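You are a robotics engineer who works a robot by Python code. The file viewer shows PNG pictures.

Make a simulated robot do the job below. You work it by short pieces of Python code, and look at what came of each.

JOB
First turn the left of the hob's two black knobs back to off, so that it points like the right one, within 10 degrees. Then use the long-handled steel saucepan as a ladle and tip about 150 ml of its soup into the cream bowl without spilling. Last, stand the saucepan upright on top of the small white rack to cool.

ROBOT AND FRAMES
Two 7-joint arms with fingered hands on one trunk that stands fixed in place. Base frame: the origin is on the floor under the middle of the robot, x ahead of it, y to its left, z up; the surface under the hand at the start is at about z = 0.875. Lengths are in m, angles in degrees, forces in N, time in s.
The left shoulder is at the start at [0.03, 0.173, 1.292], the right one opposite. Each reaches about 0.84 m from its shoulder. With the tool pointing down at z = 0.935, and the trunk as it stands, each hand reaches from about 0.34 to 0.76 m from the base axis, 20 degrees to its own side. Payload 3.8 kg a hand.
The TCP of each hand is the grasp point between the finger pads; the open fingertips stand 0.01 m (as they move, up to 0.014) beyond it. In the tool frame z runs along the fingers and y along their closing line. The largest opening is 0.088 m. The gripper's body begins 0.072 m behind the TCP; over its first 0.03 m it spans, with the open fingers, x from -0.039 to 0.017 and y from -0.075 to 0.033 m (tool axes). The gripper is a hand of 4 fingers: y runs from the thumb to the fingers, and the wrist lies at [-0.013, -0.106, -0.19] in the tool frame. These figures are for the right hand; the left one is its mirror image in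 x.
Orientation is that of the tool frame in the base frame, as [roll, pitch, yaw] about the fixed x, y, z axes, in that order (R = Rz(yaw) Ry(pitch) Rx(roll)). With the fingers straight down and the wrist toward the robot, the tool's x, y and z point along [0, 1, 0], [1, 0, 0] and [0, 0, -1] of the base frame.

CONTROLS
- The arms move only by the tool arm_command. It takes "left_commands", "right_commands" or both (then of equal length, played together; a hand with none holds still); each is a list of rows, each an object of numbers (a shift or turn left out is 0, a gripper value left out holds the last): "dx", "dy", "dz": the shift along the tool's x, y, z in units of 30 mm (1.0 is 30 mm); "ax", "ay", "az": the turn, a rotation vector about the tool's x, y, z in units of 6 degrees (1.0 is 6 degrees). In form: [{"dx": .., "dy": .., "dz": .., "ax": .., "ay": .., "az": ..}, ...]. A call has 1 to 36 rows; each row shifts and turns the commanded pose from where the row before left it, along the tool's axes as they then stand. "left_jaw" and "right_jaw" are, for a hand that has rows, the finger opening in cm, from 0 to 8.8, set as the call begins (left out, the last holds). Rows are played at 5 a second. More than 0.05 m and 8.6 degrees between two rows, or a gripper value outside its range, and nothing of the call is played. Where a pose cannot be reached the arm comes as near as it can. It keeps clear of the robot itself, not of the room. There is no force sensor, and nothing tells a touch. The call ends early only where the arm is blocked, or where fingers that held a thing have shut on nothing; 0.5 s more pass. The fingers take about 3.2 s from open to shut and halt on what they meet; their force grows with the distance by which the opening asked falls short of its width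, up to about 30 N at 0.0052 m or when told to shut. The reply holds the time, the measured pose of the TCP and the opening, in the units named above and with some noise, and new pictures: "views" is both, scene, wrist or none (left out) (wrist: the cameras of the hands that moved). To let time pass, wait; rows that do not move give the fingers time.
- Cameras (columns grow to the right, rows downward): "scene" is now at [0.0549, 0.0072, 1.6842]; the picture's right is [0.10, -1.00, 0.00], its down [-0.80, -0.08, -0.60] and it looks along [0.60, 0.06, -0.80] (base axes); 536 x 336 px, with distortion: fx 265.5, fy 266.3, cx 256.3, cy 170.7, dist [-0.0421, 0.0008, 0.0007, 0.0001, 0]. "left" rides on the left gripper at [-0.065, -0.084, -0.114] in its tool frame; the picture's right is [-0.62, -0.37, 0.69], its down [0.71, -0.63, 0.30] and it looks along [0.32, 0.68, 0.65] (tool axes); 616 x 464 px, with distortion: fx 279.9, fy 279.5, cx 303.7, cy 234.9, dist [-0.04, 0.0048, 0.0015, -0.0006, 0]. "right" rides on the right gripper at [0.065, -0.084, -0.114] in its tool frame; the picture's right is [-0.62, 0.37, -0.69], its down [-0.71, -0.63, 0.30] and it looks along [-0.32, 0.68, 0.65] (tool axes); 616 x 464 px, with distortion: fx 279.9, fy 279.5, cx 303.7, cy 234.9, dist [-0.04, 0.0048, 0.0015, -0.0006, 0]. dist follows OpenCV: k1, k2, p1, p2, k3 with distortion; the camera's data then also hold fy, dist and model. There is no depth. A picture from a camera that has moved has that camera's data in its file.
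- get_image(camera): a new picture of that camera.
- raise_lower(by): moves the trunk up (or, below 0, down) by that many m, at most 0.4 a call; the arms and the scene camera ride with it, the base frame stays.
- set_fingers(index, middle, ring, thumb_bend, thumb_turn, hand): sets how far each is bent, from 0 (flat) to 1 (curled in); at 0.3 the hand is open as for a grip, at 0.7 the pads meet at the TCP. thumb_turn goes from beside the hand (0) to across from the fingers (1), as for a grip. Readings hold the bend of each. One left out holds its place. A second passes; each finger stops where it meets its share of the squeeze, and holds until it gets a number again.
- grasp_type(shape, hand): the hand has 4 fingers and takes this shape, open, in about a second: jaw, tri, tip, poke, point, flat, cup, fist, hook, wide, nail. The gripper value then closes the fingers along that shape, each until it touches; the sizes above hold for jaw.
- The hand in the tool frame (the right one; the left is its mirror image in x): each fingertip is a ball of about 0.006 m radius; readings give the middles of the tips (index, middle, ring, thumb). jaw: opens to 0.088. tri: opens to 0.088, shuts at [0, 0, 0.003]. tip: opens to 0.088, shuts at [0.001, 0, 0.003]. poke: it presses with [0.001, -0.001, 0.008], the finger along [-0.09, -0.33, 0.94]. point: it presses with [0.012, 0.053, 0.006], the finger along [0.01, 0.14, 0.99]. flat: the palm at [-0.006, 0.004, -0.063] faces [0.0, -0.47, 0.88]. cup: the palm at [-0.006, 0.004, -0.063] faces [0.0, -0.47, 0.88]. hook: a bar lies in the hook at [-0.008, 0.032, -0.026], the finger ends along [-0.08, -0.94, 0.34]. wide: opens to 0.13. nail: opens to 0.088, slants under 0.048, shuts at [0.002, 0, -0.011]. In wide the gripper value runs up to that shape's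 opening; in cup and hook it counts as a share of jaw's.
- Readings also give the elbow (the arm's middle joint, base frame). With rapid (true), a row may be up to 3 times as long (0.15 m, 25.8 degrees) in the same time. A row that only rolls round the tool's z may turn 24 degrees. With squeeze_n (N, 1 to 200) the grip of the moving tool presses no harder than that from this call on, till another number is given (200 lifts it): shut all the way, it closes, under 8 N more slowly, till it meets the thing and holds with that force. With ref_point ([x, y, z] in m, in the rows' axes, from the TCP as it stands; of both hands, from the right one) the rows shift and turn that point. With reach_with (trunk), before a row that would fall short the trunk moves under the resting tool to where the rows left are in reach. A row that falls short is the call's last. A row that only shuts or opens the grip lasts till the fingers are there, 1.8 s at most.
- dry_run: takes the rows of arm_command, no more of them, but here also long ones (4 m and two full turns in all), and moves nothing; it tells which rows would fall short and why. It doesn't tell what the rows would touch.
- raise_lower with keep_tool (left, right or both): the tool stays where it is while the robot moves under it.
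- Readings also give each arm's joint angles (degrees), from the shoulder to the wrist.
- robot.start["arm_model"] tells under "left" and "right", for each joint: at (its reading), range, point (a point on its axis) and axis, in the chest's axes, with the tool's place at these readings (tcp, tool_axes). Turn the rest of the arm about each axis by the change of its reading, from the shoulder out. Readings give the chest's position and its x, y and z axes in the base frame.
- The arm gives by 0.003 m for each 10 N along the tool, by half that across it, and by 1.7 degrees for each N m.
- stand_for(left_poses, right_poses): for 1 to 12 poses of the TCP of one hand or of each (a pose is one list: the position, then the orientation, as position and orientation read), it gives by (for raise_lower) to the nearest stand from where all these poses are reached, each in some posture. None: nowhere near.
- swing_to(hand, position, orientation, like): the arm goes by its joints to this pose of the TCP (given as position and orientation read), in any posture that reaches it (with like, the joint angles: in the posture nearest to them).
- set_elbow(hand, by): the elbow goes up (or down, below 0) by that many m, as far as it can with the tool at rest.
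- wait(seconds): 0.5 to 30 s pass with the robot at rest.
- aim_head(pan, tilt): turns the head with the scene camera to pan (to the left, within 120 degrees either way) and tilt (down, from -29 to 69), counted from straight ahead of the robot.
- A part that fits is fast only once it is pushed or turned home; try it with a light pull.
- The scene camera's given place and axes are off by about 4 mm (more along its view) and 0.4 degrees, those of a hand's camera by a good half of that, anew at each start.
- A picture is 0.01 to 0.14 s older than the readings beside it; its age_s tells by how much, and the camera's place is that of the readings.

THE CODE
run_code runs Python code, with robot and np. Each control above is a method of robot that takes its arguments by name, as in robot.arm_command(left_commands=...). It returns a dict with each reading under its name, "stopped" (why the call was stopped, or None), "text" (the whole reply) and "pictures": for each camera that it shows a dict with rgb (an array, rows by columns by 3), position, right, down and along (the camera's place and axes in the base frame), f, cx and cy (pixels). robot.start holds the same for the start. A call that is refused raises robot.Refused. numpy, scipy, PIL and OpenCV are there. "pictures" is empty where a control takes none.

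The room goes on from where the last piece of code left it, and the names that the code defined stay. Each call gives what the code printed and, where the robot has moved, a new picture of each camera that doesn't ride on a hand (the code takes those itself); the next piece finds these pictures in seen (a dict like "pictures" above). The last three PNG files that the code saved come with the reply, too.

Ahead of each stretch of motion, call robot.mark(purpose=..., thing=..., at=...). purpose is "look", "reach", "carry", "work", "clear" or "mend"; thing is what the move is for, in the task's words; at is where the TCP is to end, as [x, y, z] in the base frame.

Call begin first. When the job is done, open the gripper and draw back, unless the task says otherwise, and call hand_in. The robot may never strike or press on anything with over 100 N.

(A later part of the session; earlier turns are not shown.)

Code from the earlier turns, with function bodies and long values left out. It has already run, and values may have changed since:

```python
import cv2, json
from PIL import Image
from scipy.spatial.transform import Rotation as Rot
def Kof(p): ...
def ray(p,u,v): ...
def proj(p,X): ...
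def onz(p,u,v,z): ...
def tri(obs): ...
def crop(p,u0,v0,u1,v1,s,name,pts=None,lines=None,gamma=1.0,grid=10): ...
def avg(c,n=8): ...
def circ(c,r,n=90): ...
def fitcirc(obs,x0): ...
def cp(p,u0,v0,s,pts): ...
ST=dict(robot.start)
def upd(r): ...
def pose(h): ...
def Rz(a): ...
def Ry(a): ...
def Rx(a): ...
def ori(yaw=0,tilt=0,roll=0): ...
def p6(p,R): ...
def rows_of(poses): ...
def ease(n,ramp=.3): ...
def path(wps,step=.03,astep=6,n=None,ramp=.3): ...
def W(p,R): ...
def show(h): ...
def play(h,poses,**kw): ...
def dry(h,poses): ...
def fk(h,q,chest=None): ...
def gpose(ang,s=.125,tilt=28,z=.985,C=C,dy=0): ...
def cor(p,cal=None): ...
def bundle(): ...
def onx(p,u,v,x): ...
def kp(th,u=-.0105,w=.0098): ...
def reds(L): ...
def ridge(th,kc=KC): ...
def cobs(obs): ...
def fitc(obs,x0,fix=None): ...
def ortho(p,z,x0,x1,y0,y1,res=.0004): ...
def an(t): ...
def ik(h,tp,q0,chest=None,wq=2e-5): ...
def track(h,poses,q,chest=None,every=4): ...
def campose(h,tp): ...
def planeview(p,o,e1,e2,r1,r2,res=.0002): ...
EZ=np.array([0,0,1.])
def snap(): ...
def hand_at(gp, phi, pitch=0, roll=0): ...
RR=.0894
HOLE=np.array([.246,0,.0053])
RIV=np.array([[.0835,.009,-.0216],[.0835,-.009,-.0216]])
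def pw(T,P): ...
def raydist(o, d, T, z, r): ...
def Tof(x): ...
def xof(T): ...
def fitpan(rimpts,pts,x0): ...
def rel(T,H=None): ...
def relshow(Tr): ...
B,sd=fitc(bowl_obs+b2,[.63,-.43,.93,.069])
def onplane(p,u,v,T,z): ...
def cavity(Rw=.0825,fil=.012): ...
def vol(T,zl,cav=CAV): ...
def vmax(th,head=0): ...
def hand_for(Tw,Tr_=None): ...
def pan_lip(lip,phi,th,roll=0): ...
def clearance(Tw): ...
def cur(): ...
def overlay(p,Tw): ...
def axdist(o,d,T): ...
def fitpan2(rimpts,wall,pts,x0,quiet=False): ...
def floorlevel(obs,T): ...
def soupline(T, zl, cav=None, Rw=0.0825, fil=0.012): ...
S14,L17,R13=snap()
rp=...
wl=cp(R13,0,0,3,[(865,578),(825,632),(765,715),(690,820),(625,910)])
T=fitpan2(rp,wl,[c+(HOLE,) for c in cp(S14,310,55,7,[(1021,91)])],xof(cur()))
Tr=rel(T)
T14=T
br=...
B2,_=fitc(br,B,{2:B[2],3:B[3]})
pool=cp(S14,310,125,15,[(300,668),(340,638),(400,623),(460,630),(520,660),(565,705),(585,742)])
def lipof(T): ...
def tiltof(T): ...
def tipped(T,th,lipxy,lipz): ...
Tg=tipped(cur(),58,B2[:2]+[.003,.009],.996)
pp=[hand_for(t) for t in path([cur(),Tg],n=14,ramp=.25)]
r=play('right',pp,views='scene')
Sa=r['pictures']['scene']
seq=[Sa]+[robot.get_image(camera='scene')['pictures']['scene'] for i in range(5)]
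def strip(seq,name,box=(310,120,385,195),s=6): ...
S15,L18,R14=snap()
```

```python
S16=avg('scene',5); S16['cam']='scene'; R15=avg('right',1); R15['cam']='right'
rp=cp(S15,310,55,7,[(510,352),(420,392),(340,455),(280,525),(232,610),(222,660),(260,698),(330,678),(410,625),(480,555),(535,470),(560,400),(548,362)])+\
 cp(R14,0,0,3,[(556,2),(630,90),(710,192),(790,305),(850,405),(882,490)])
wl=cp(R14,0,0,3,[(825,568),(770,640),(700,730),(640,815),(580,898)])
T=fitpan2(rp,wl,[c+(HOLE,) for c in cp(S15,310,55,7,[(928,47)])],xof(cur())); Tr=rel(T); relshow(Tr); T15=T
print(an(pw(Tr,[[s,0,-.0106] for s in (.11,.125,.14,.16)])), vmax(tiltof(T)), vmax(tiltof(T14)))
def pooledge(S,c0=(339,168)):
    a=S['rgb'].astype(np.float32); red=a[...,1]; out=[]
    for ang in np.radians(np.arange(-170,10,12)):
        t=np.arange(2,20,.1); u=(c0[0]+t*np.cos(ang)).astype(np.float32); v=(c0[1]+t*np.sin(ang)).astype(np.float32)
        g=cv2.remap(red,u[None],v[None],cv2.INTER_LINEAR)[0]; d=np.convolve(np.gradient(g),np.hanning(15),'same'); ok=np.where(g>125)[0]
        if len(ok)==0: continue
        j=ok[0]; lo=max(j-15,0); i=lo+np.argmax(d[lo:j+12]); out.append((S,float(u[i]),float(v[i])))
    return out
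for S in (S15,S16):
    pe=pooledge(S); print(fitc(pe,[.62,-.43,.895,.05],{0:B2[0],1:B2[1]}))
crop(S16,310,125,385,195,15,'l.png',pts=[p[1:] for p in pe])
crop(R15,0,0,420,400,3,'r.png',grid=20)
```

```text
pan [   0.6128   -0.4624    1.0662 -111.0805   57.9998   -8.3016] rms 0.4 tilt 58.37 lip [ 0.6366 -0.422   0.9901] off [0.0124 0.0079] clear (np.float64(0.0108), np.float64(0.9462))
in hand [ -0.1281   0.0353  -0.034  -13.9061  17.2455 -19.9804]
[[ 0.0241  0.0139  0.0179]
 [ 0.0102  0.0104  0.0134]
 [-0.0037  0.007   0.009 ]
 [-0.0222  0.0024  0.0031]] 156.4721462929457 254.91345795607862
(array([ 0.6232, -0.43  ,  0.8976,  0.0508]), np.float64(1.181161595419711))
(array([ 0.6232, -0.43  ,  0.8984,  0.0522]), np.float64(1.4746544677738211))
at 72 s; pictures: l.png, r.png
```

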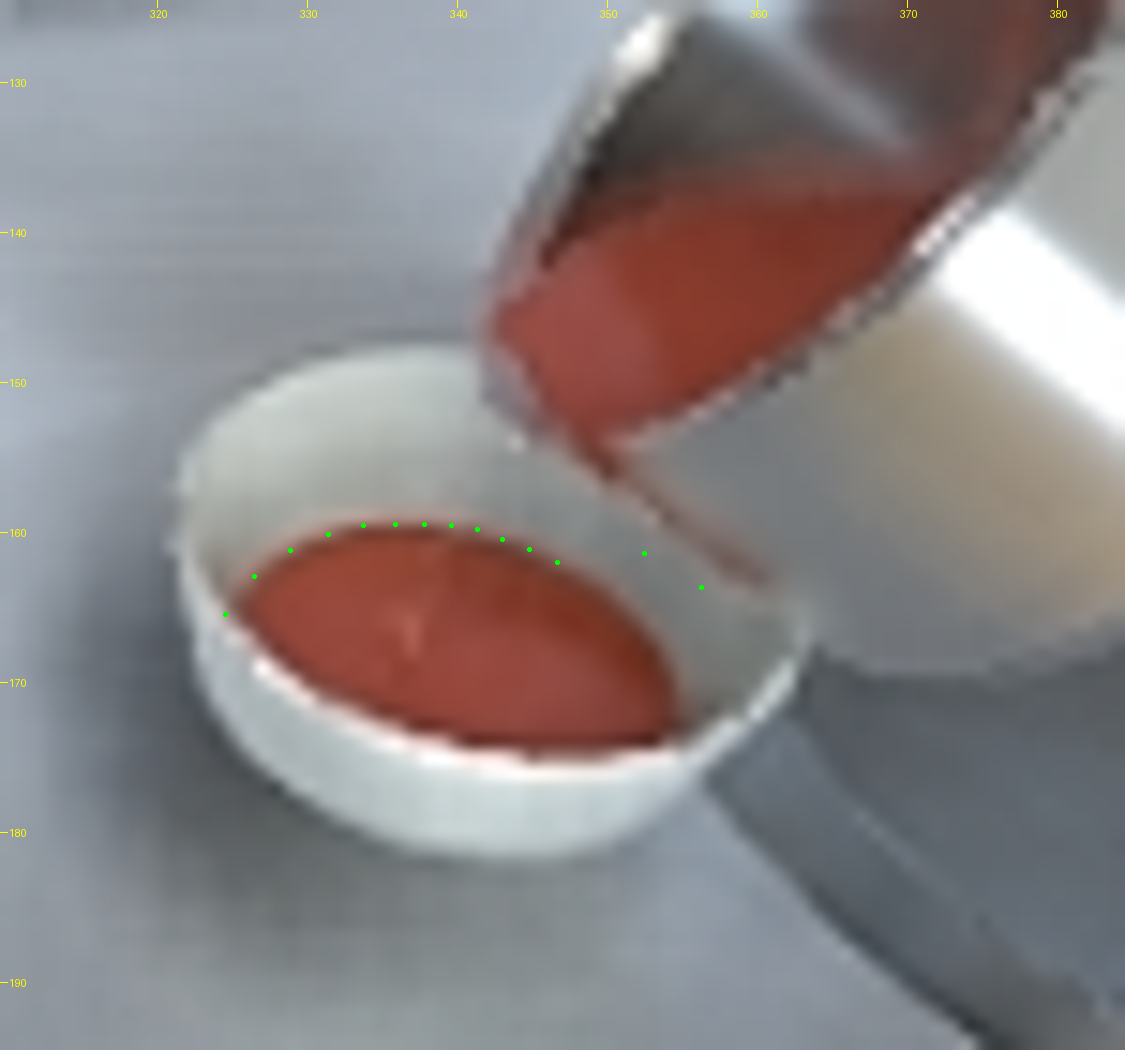

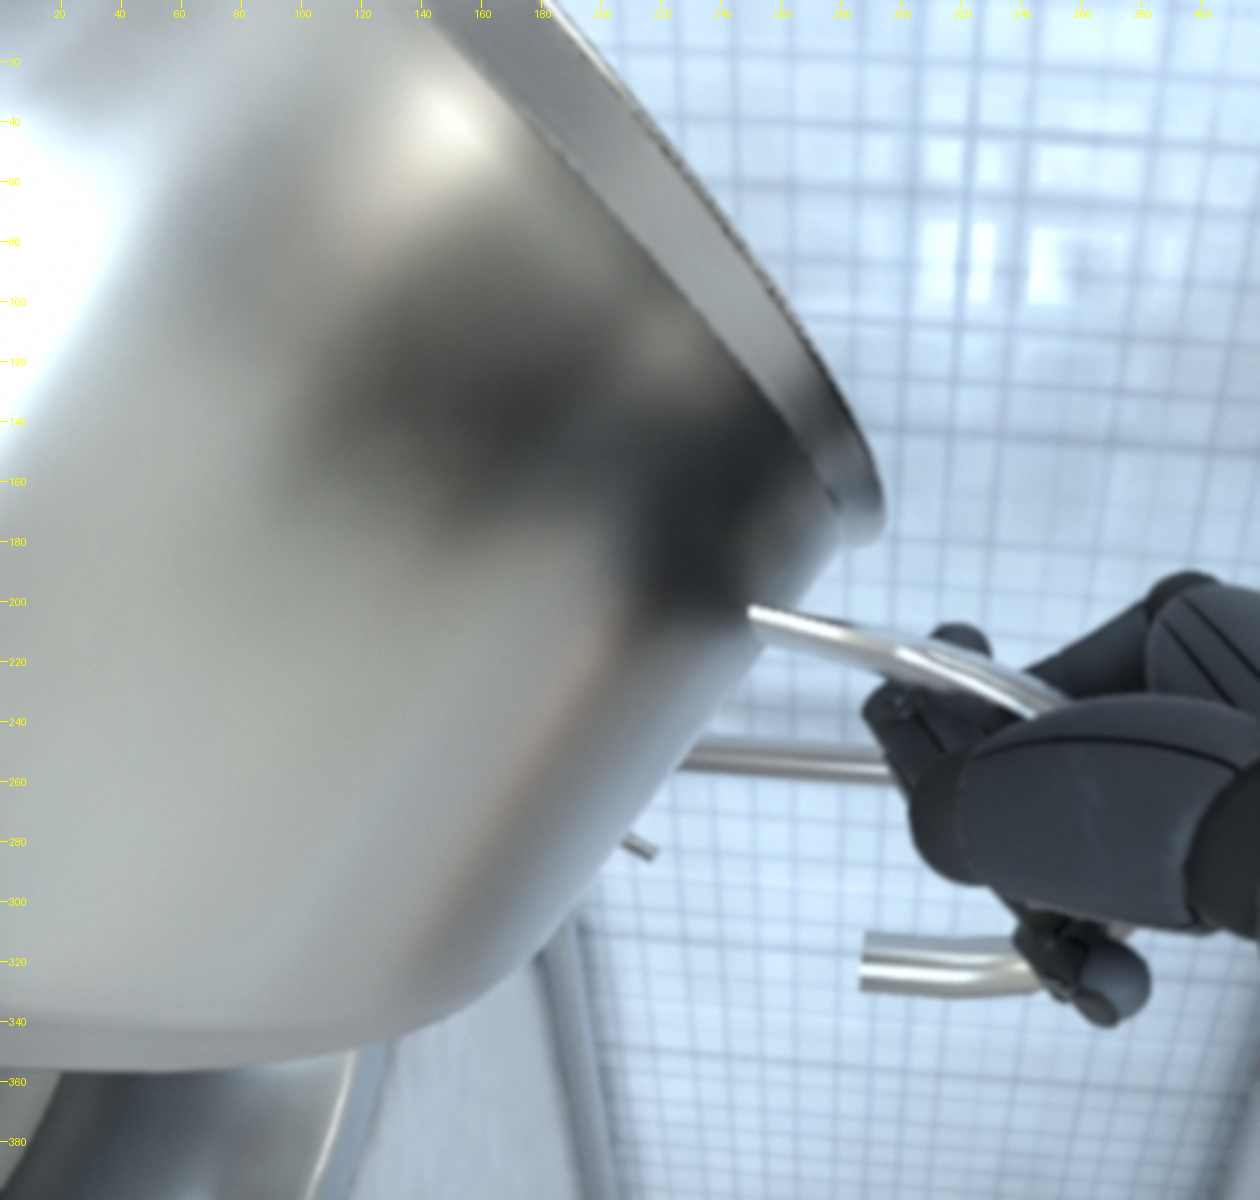

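```python
def pooledge(S,c0=(339,168),a0=-165,a1=16):
    a=S['rgb'].astype(np.float32); lum=a@np.array([.3,.59,.11],np.float32); rd=a[...,0]-a[...,1]; out=[]
    for ang in np.radians(np.arange(a0,a1,9)):
        t=np.arange(1,22,.1); u=(c0[0]+t*np.cos(ang)).astype(np.float32); v=(c0[1]+t*np.sin(ang)).astype(np.float32)
        g=cv2.remap(lum,u[None],v[None],cv2.INTER_LINEAR)[0]; r_=cv2.remap(rd,u[None],v[None],cv2.INTER_LINEAR)[0]
        d=np.convolve(np.gradient(g),np.hanning(15),'same'); j=np.where(r_<35)[0][0]; lo=max(j-14,0); i=lo+np.argmax(d[lo:j+8]); out.append((S,float(u[i]),float(v[i])))
    return out
print(fitc(pooledge(S14,(338,171),-165,12),[.62,-.43,.885,.035],{0:B2[0],1:B2[1]}))
for S in (S15,S16):
    pe=pooledge(S); print(fitc(pe,[.62,-.43,.895,.05],{0:B2[0],1:B2[1]}))
crop(S16,310,125,385,195,15,'l.png',pts=[p[1:] for p in pe])
print(np.abs(S16['rgb'][150:182,318:325].astype(float)-S14['rgb'][150:182,318:325]).mean(),S14['position'],S16['position'],S14['along'],S16['along'])
```

```text
(array([ 0.6232, -0.43  ,  0.8811,  0.0328]), np.float64(0.13709821614842058))
(array([ 0.6232, -0.43  ,  0.8985,  0.0471]), np.float64(0.23696484250261043))
(array([ 0.6232, -0.43  ,  0.8967,  0.0509]), np.float64(0.15473994478298944))
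2.238095238095238 [ 0.0617 -0.018   1.5248] [ 0.0616 -0.0179  1.5248] [ 0.6908 -0.1465 -0.708 ] [ 0.6909 -0.1465 -0.708 ]
at 72 s; pictures: l.png
```

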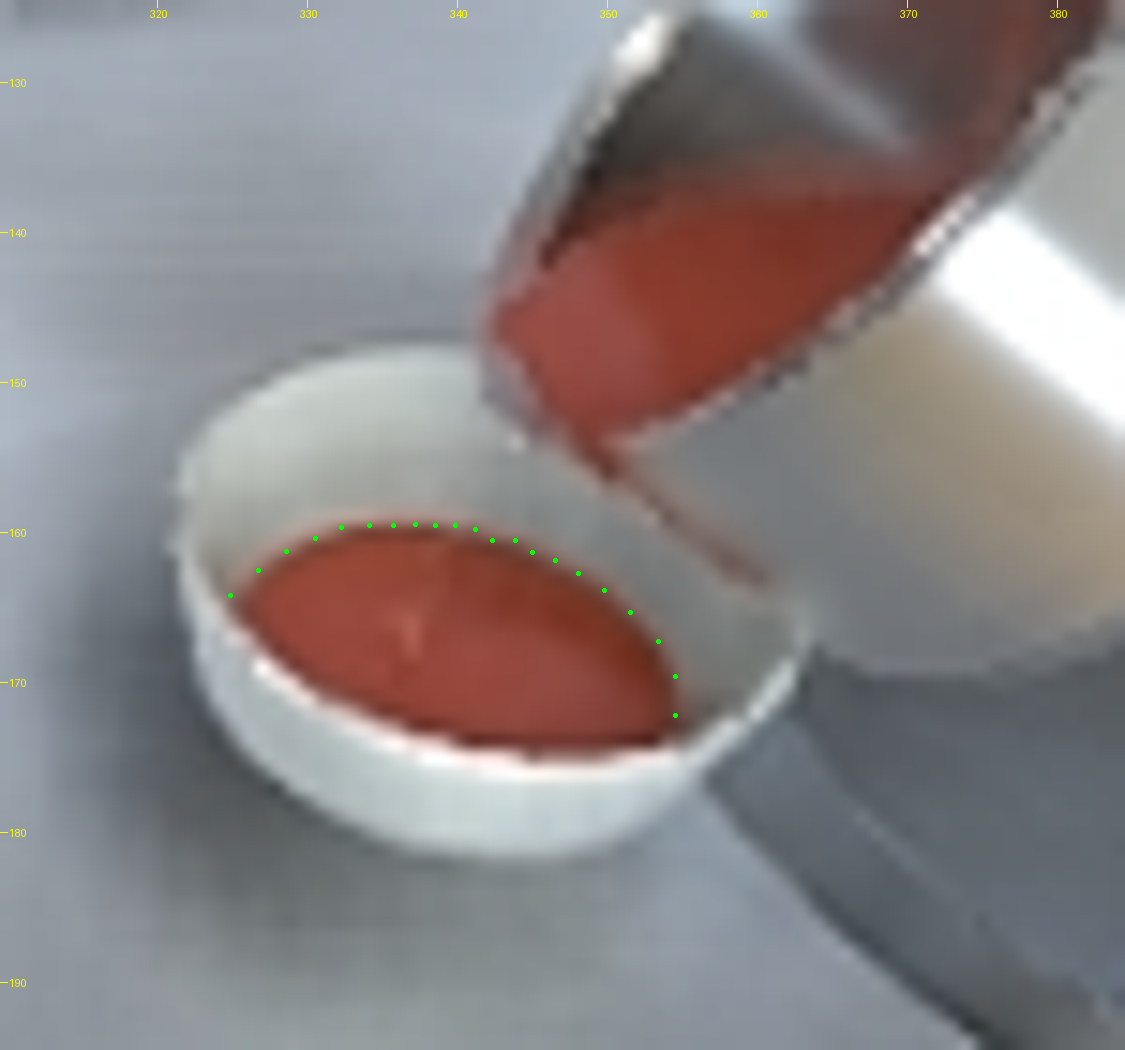

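```python
Tg=tipped(cur(),62.2,B2[:2]+[.006,.006],.993); print(clearance(Tg))
pp=[hand_for(t) for t in path([cur(),Tg],n=9,ramp=.35)]
robot.mark(purpose='work',thing='soup into the cream bowl',at=list(map(float,pp[-1][0])))
r=play('right',pp,views='scene'); print(an(ST['right_fingertips']))
seq=[r['pictures']['scene']]+[robot.get_image(camera='scene')['pictures']['scene'] for i in range(5)]
strip(seq,'l.png')
upd(robot.wait(seconds=1.5)); show('right')
S17=avg('scene',4); S17['cam']='scene'; R16=avg('right',1); R16['cam']='right'; print(xof(cur()))
crop(R16,0,0,420,400,3,'r.png',grid=20)
crop(S17,310,45,500,195,7,'s.png',gamma=.9)
```

```text
(np.float64(0.0204), np.float64(0.9547))
err mm [-1.7257  0.5324 -0.0025] deg [-0.0256  0.0573  0.0479]
right t 73.6 [0.5939, -0.5614, 1.152] [159.1, 44.7, 94.1] w 0.0252 bend [0.99, 1.0, 0.95, 0.99, 0.81] 
  q [45.0, 25.1, 18.8, 80.7, 5.5, -0.2, -82.5] elbow [0.1522, -0.3704, 1.3464] chest [0.0009, -0.0003, 1.1221] 
  tips [[0.0051, -0.0039, -0.0485], [-0.0078, -0.0061, -0.0478], [-0.0199, -0.0165, -0.0461], [0.018, 0.0259, -0.0252]]
[[ 0.0051 -0.0001  0.0165]
 [-0.0078 -0.0017  0.0182]
 [-0.0199 -0.0101  0.0246]
 [ 0.018   0.0371  0.023 ]]
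right t 76.2 [0.5938, -0.5615, 1.152] [159.1, 44.7, 94.1] w 0.0254 bend [1.0, 1.0, 0.95, 0.99, 0.81] 
  q [45.0, 25.1, 18.8, 80.7, 5.6, -0.1, -82.5] elbow [0.1522, -0.3704, 1.3464] chest [0.0008, -0.0005, 1.1221] 
  tips [[0.0039, -0.0039, -0.0473], [-0.0078, -0.0061, -0.0478], [-0.0199, -0.0165, -0.0461], [0.018, 0.0259, -0.0252]]
[   0.6057   -0.4593    1.072  -109.7624   61.807    -9.7676]
at 77 s; pictures: scene, l.png, r.png, s.png
```

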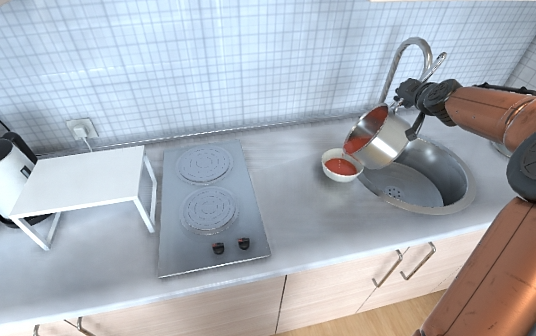

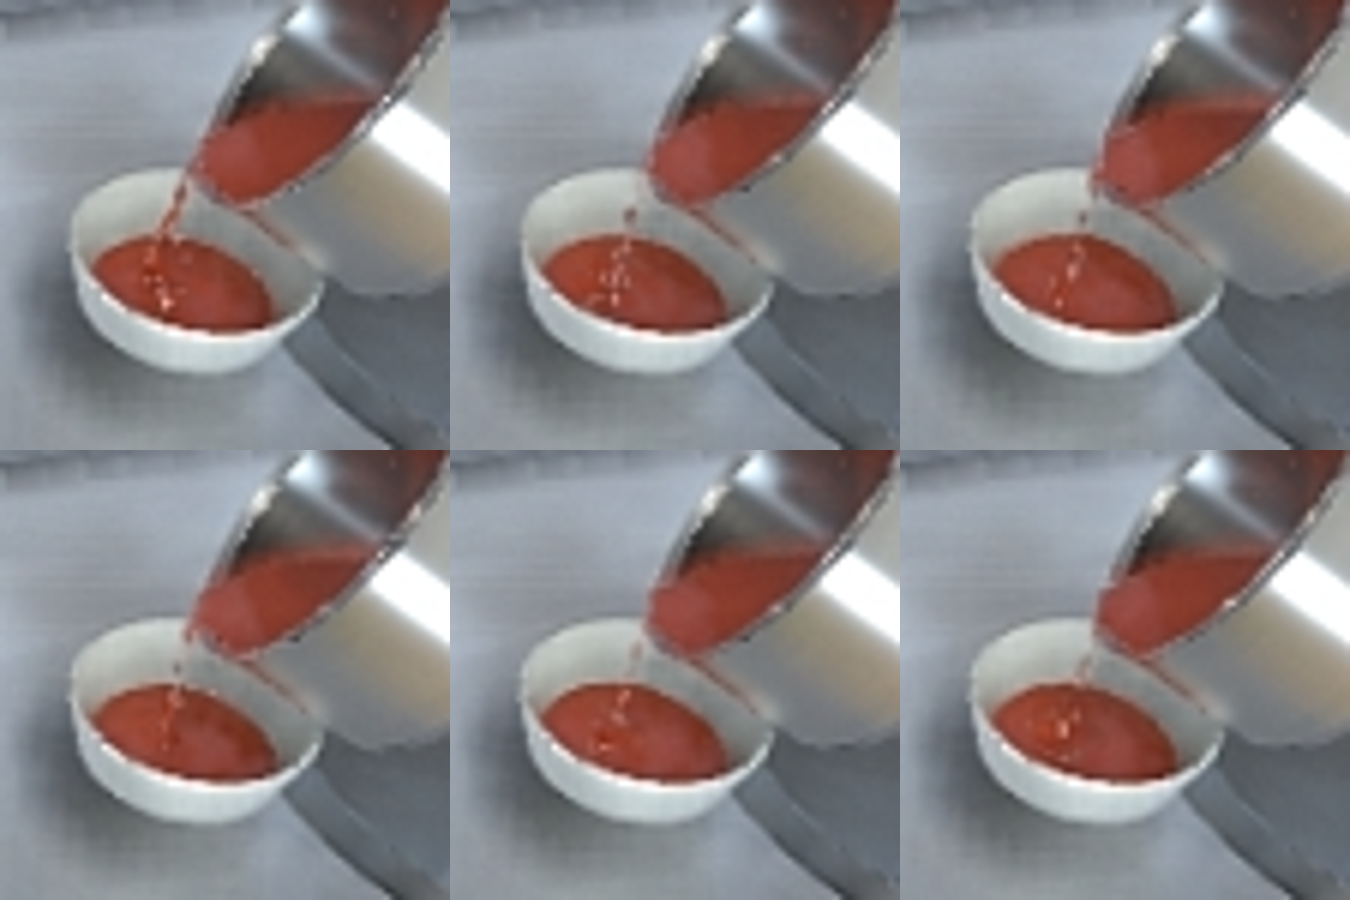

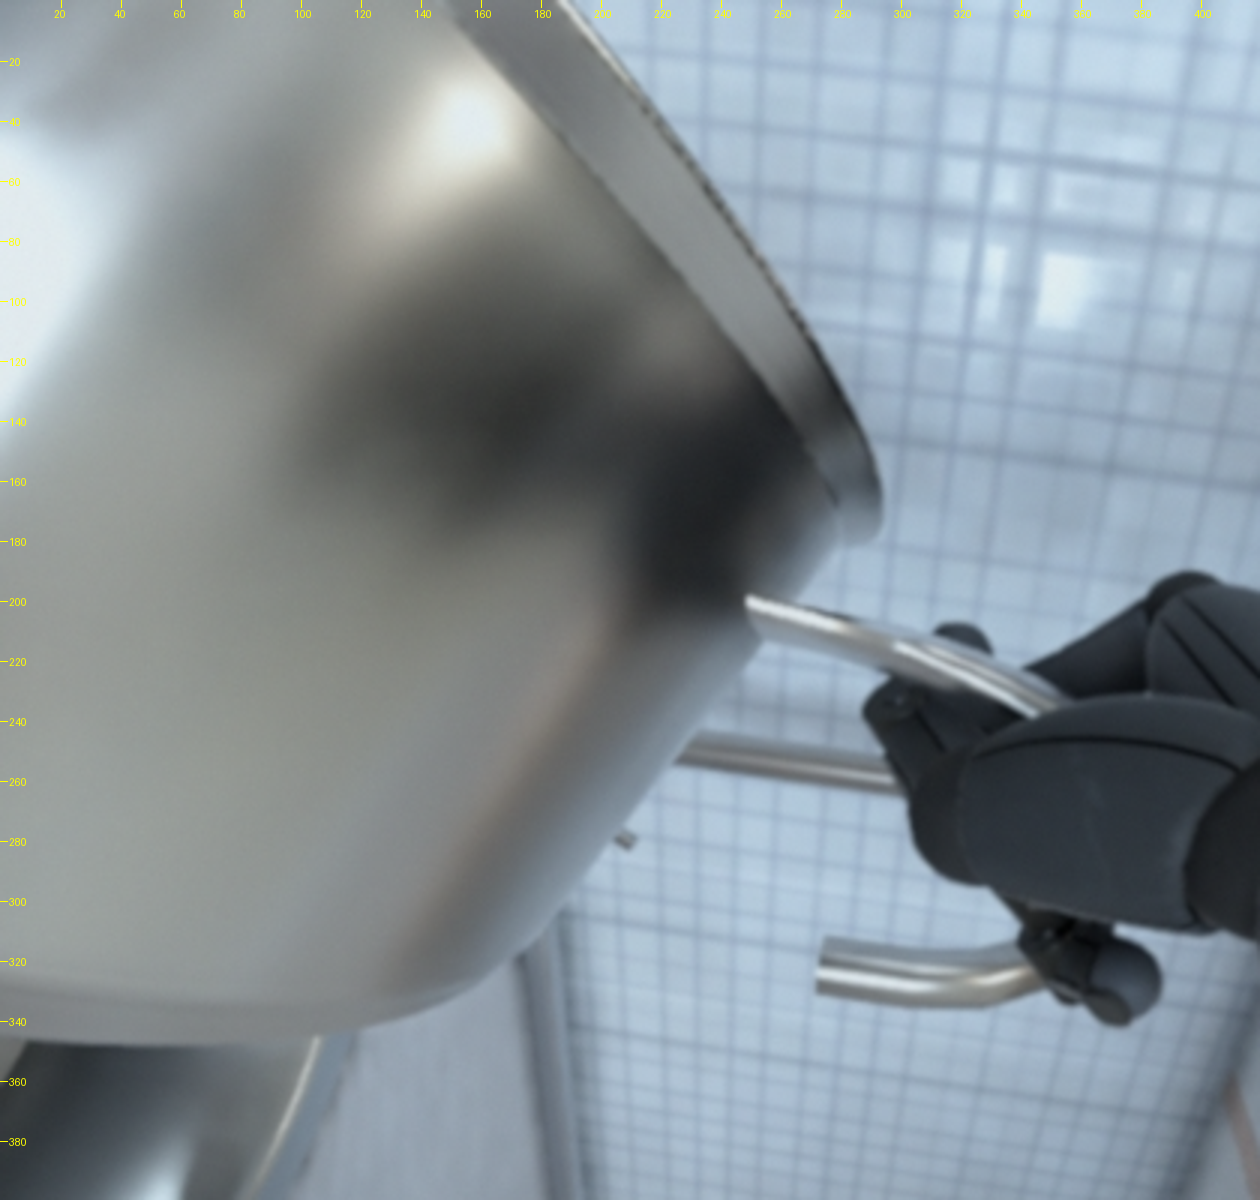

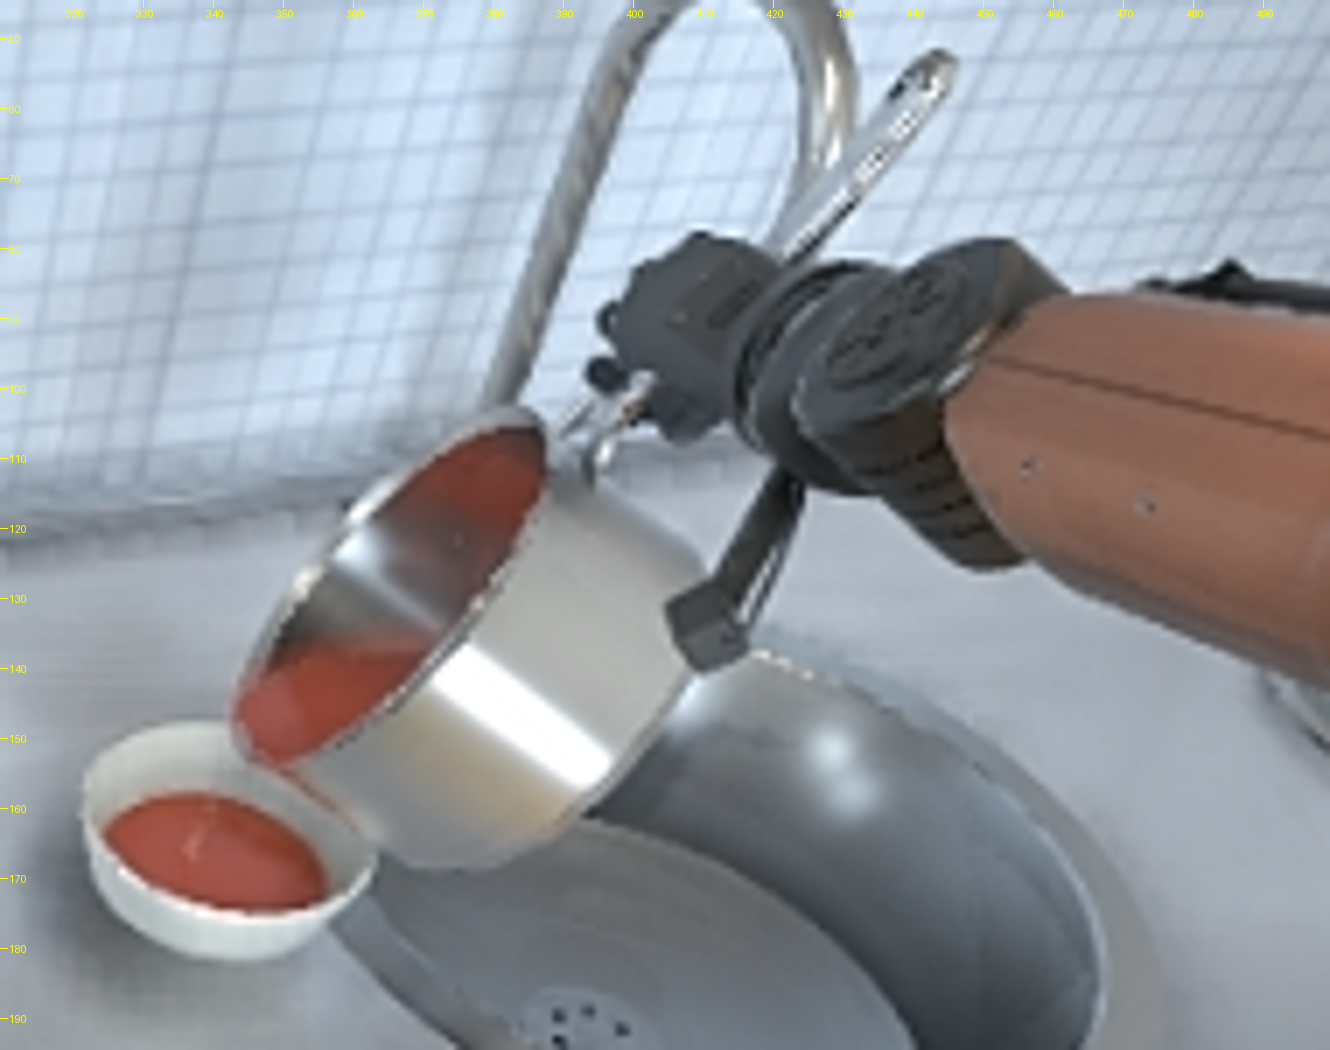

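```python
S18=avg('scene',5); S18['cam']='scene'
rp=cp(S17,310,45,7,[(510,405),(430,445),(350,510),(290,585),(245,670),(230,725),(262,767),(330,738),(400,690),(470,615),(525,530),(552,460),(542,418)])+\
 cp(R16,0,0,3,[(572,2),(640,88),(712,185),(788,295),(848,400),(879,485)])
wl=cp(R16,0,0,3,[(822,562),(770,630),(700,722),(640,805),(575,893)])
T=fitpan2(rp,wl,[c+(HOLE,) for c in cp(S17,310,45,7,[(908,79)])],xof(cur())); Tr=rel(T); relshow(Tr); T17=T
print(vmax(tiltof(T)), vmax(tiltof(T14)))
for S in (S17,S18):
    pe=pooledge(S,a0=-160); f=fitc(pe,[.62,-.43,.895,.05],{0:B2[0],1:B2[1]}); print(f)
z3,r3=f[0][2:]
from scipy.interpolate import PchipInterpolator
for z0 in (.870,.873,.876):
    zz=np.linspace(z0,z3,200); print(z0,np.trapezoid(np.pi*PchipInterpolator([z0,.8811,.8967,z3],np.array([0,.0328,.0509,r3])**2)(zz),zz)*1e6)
crop(S18,310,125,385,195,15,'l.png',pts=[p[1:] for p in pe])
```

```text
pan [   0.6103   -0.4592    1.0726 -113.0706   61.3978   -7.3594] rms 0.54 tilt 61.65 lip [ 0.6325 -0.423   0.9939] off [0.0082 0.007 ] clear (np.float64(0.0197), np.float64(0.9547))
in hand [ -0.1276   0.0399  -0.0332 -15.6051  17.156  -19.9801]
122.81276122984437 254.91345795607862
(array([ 0.6232, -0.43  ,  0.9014,  0.0542]), np.float64(0.20961285146381256))
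(array([ 0.6232, -0.43  ,  0.9021,  0.0544]), np.float64(0.18210957128514477))
0.87 157.0006270649776
0.873 153.55417580264972
0.876 150.38485268355046
at 80 s; pictures: l.png
```

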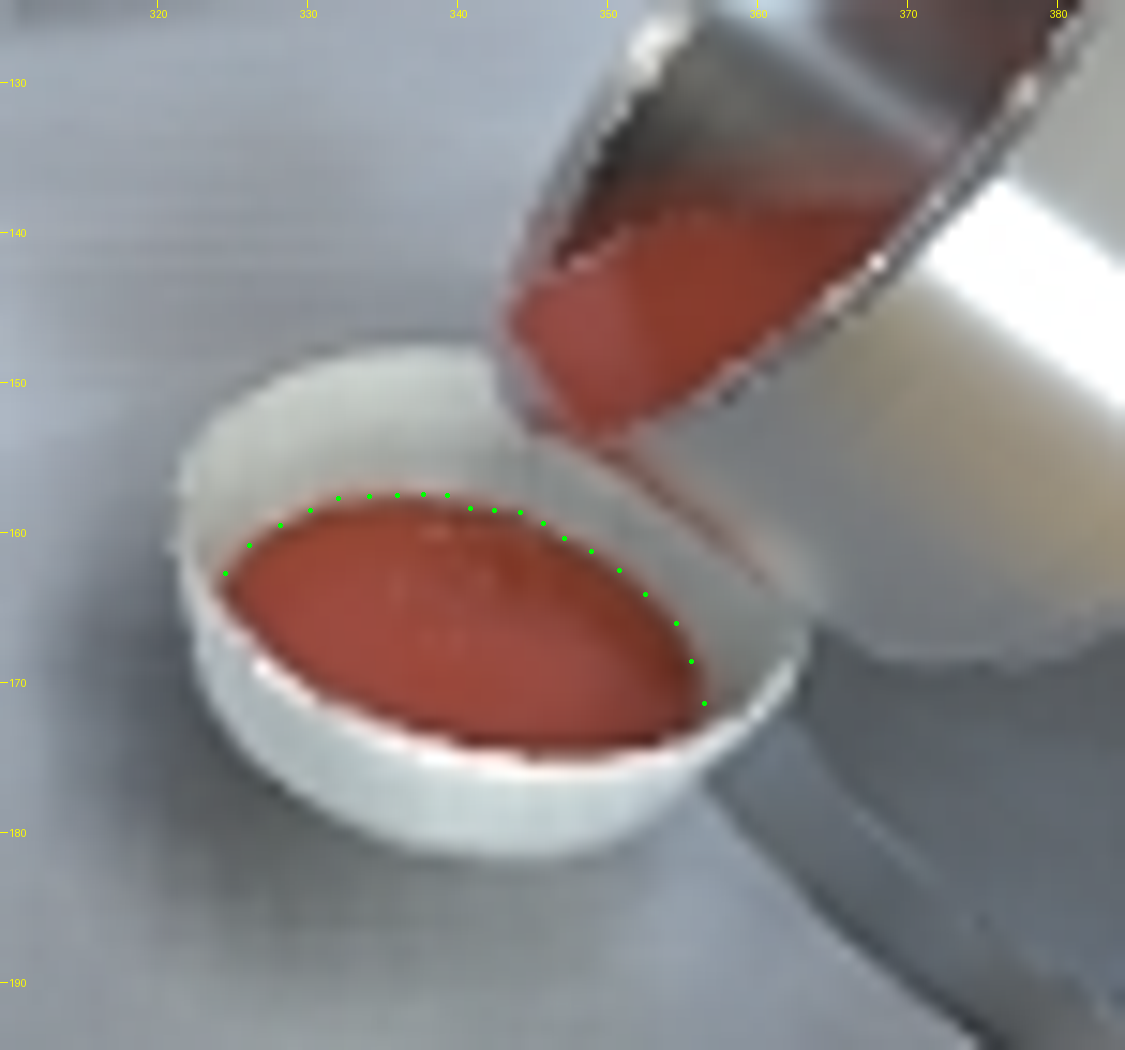

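```python
T=cur()
w1=tipped(T,45,B2[:2]+[.005,.004],1.025); w2=Tof([.595,-.47,1.115,-110,22,-1]); w3=Tof([.585,-.33,1.15,-101,3,0]); w4=Tof([.60,.03,1.175,-88,0,0])
pw_=path([T,w1,w2,w3,w4],n=36,step=.03,astep=4,ramp=.22)
print([clearance(t)[0] for t in pw_[:22:2]])
pp=[hand_for(t) for t in pw_]
Tp=Tof([.621,.32,1.032+.0923,-82,0,0])
dry('right',pp[::3]+[hand_for((Tp[0]+EZ*.04,Tp[1])),hand_for(Tp)])
robot.mark(purpose='carry',thing='saucepan to the small white rack',at=list(map(float,hand_for(Tp)[0])))
if dry('right',pp)['text'].startswith('every'):
    play('right',pp); print(an(ST['right_fingertips']))
    S19,L19,R17=snap(); print(xof(cur()))
    crop(R17,0,0,420,400,3,'r.png',grid=20)
    crop(S19,130,60,330,190,7,'s.png',gamma=.9)
    crop(L19,260,0,520,200,5,'l.png',gamma=.9)
```

```text
[np.float64(0.0197), np.float64(0.0198), np.float64(0.0207), np.float64(0.0231), np.float64(0.0292), np.float64(0.0412), np.float64(0.0534), np.float64(0.0665), np.float64(0.0811), np.float64(0.1047), np.float64(0.1246)]
every row is in reach
right fingertips at the last pose, as now bent (base frame): [[0.635, 0.187, 1.103], [0.64, 0.176, 1.1], [0.641, 0.165, 1.089], [0.662, 0.215, 1.115]]
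every row is in reach
right fingertips at the last pose, as now bent (base frame): [[0.601, -0.104, 1.154], [0.604, -0.115, 1.15], [0.604, -0.126, 1.139], [0.63, -0.079, 1.166]]
err mm [ 2.172  -1.3714 -1.9261] deg [-0.003  -0.2092 -0.2506]
right t 92.1 [0.6374, -0.0881, 1.1264] [127.6, -10.0, 112.6] w 0.0258 bend [0.99, 1.0, 0.95, 0.96, 0.82] 
  q [51.8, 74.0, 83.7, 109.3, 11.6, -33.7, -91.1] elbow [0.2504, -0.4109, 1.1251] chest [-0.0003, -0.0004, 1.1225] 
  tips [[0.0038, -0.0057, -0.0465], [-0.0078, -0.0061, -0.0478], [-0.0205, -0.0169, -0.0452], [0.0173, 0.0248, -0.0241]]
[[ 0.0038 -0.0008  0.0191]
 [-0.0078 -0.0017  0.0182]
 [-0.0205 -0.01    0.0255]
 [ 0.0173  0.0367  0.0245]]
[  0.6025   0.0288   1.1729 -88.2507   0.0098   0.209 ]
at 92 s; pictures: scene, r.png, s.png, l.png
```

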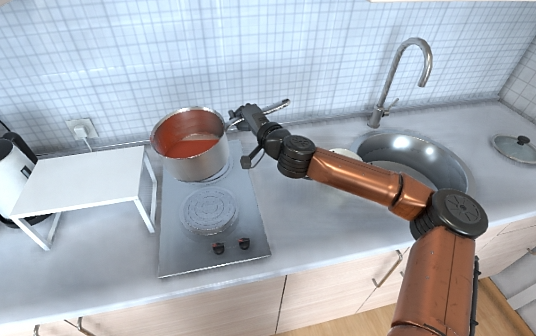

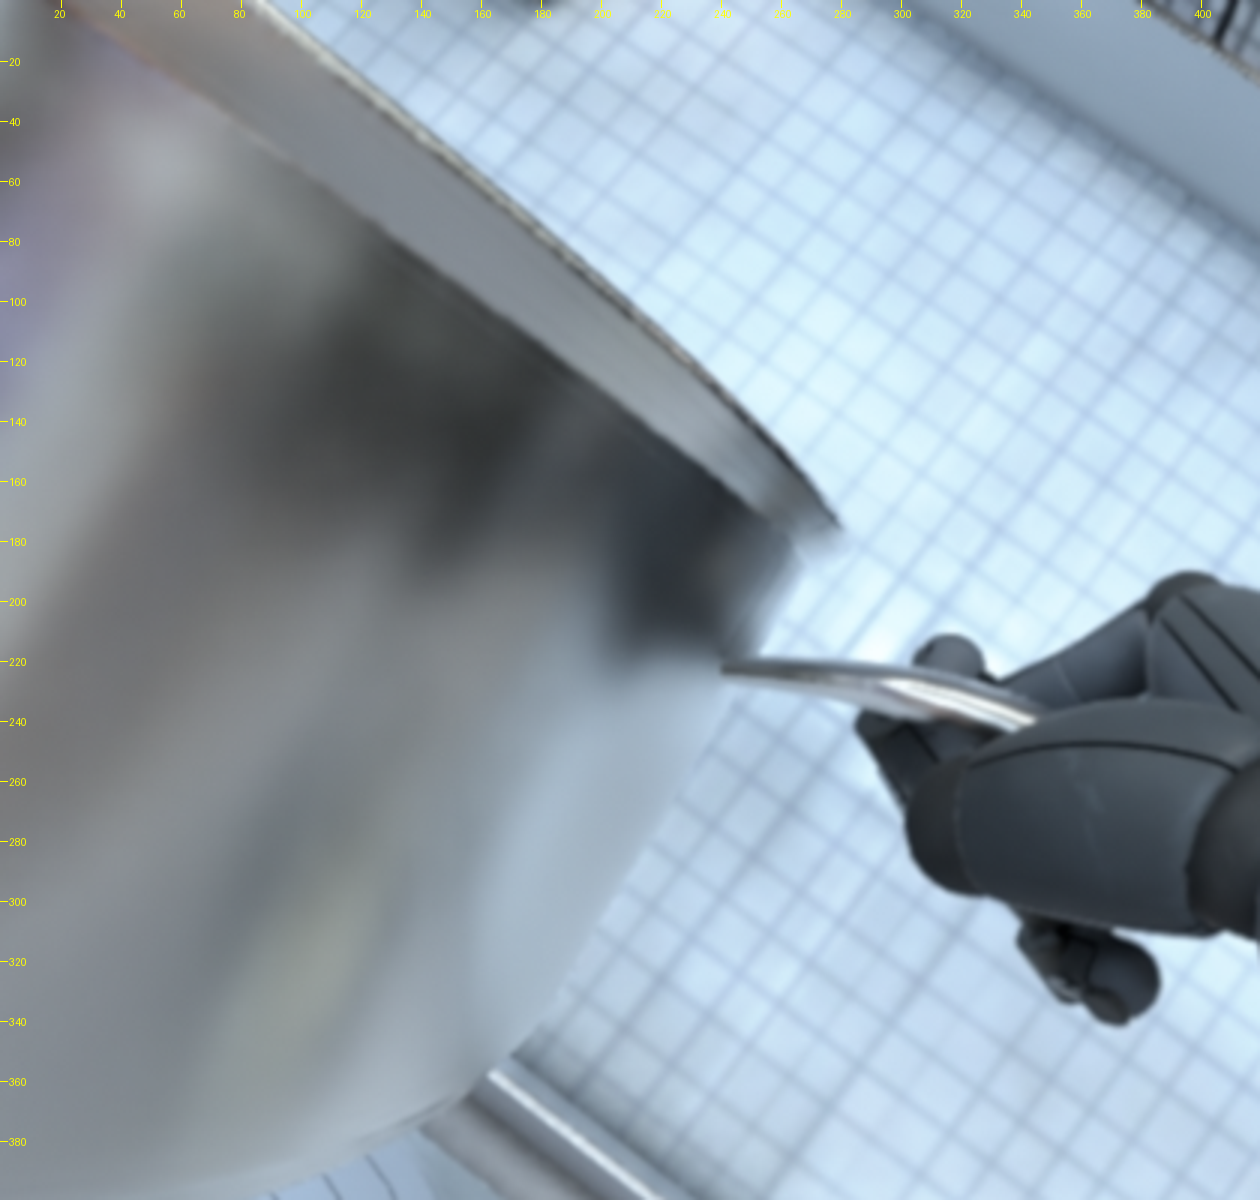

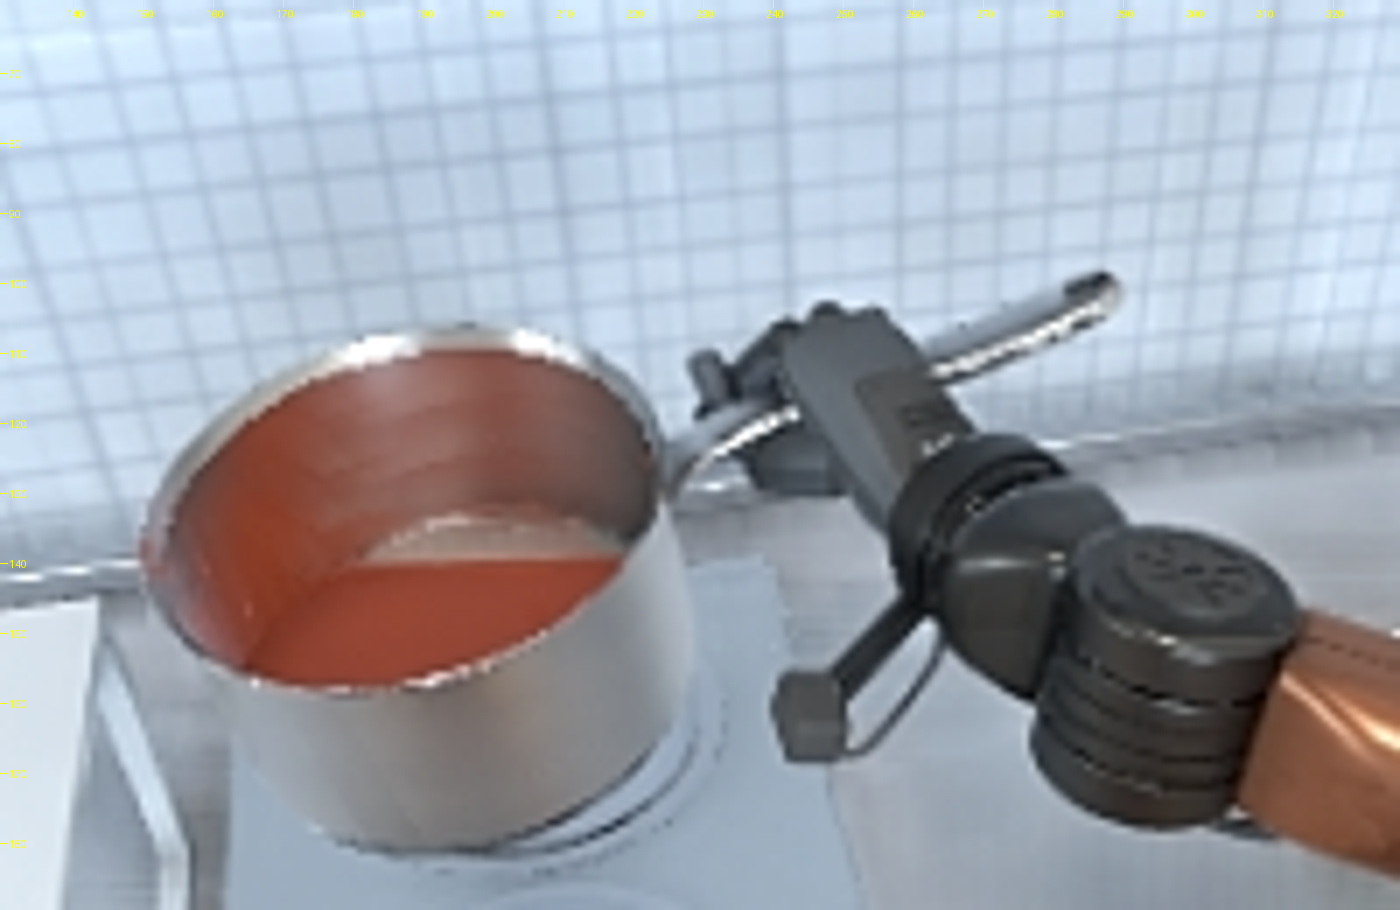

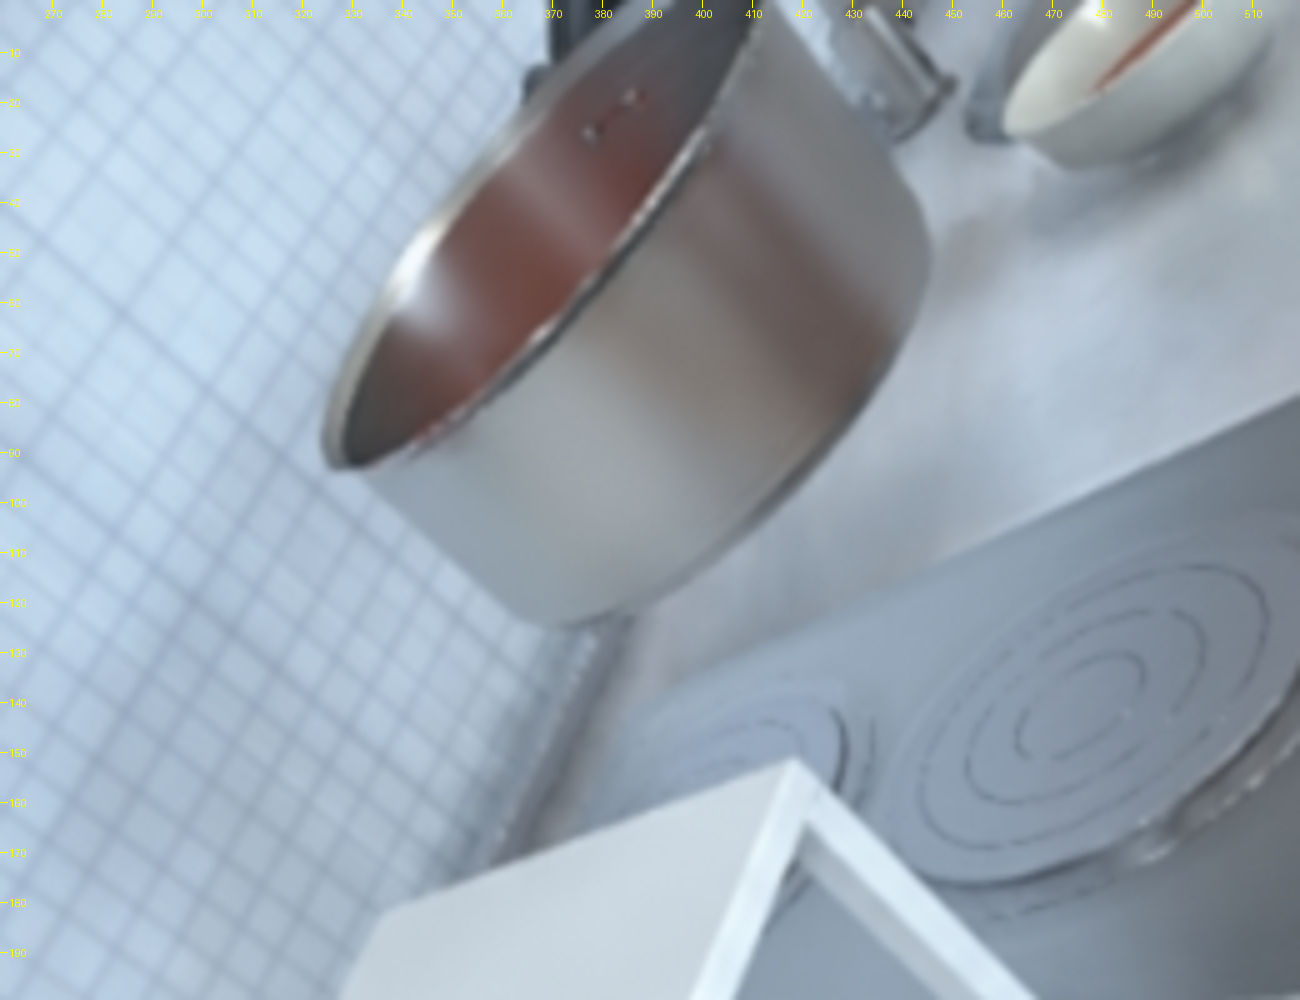

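```python
rp=cp(S19,130,60,7,[(460,324),(350,340),(260,385),(185,455),(140,550),(165,625),(235,679),(350,693),(450,680),(550,635),(625,565),(665,480),(645,405),(570,345)])+\
 cp(L19,260,0,5,[(640,5),(550,85),(470,172),(395,262),(345,355),(320,435),(345,471),(410,455),(500,385),(590,290),(680,170),(745,65)])+\
 cp(R17,0,0,3,[(272,2),(400,105),(540,222),(660,332),(760,432),(820,495)])
wl=cp(R17,0,0,3,[(792,582),(755,640),(690,740),(620,860),(560,965)])
hp=[c+(HOLE,) for c in cp(S19,130,60,7,[(1088,285)])]+[c+(P_,) for c,P_ in zip(cp(L19,260,0,5,[(594,133),(635,98)]),RIV)]
T=fitpan2(rp,wl,hp,xof(cur())+[0,0,0,0,4,6]); Tr=rel(T); relshow(Tr); GS=pw(Tr,[.135,0,-.0106])
floorlevel(cp(S19,130,60,7,[(400,564),(490,561),(580,559)]),T)
Tp=Tof([.621,.315,1.032+.0923,-82,0,0])
pw_=path([T,Tof([.612,.16,1.17,-85,0,0]),Tof([.62,.28,1.162,-82.5,0,0]),(Tp[0]+EZ*.02,Tp[1])],n=18,ramp=.4)
print([round(pw(t,circ([0,0,-.0923],.08))[:,2].min(),3) for t in pw_])
pp=[hand_for(t) for t in pw_]
robot.mark(purpose='carry',thing='saucepan to the small white rack',at=list(map(float,hand_for(Tp)[0])))
if tiltof(T)<15 and dry('right',pp)['text'].startswith('every'):
    play('right',pp); print(an(ST['right_fingertips']))
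    S20,L20,R18=snap(); print(xof(cur()))
    crop(R18,0,0,420,464,3,'r.png',grid=20)
    crop(S20,0,90,200,240,7,'s.png',gamma=.9)
    crop(L20,220,70,460,330,5,'l.png',gamma=.9)
```

```text
pan [  0.5889   0.0316   1.1547 -83.2872   6.8506   4.0233] rms 1.0 tilt 7.94 lip [0.5351 0.1018 1.1424] off [-0.0892  0.5318] clear (np.float64(0.3291), np.float64(1.0515))
in hand [ -0.1321   0.0214  -0.046   -8.075   21.7321 -18.38  ]
edge [-0.0158  0.0179  0.051 ] z [1.071 1.074 1.077] vol 127.80520839085918
[np.float64(1.052), np.float64(1.053), np.float64(1.054), np.float64(1.056), np.float64(1.06), np.float64(1.065), np.float64(1.069), np.float64(1.073), np.float64(1.077), np.float64(1.078), np.float64(1.077), np.float64(1.075), np.float64(1.073), np.float64(1.071), np.float64(1.067), np.float64(1.06), np.float64(1.055), np.float64(1.052), np.float64(1.052)]
every row is in reach
right fingertips at the last pose, as now bent (base frame): [[0.633, 0.181, 1.125], [0.637, 0.17, 1.122], [0.637, 0.161, 1.11], [0.664, 0.205, 1.138]]
err mm [ 0.7887  0.7386 -0.6503] deg [-0.0137  0.098  -0.0125]
right t 96.4 [0.6693, 0.201, 1.0984] [129.8, -17.7, 113.1] w 0.0252 bend [0.99, 1.0, 0.95, 0.99, 0.82] 
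  q [7.7, 92.2, 78.3, 78.6, 3.6, -48.3, -84.2] elbow [0.3525, -0.1778, 1.0986] chest [0.001, -0.0003, 1.1217] 
  tips [[0.0035, -0.0051, -0.0485], [-0.0078, -0.0061, -0.0478], [-0.0205, -0.0169, -0.0452], [0.0166, 0.027, -0.0259]]
[[ 0.0035 -0.0012  0.0171]
 [-0.0078 -0.0017  0.0182]
 [-0.0205 -0.01    0.0255]
 [ 0.0166  0.0378  0.0219]]
[  0.6219   0.3158   1.1437 -82.0125  -0.0001  -0.099 ]
at 96 s; pictures: scene, r.png, s.png, l.png
```

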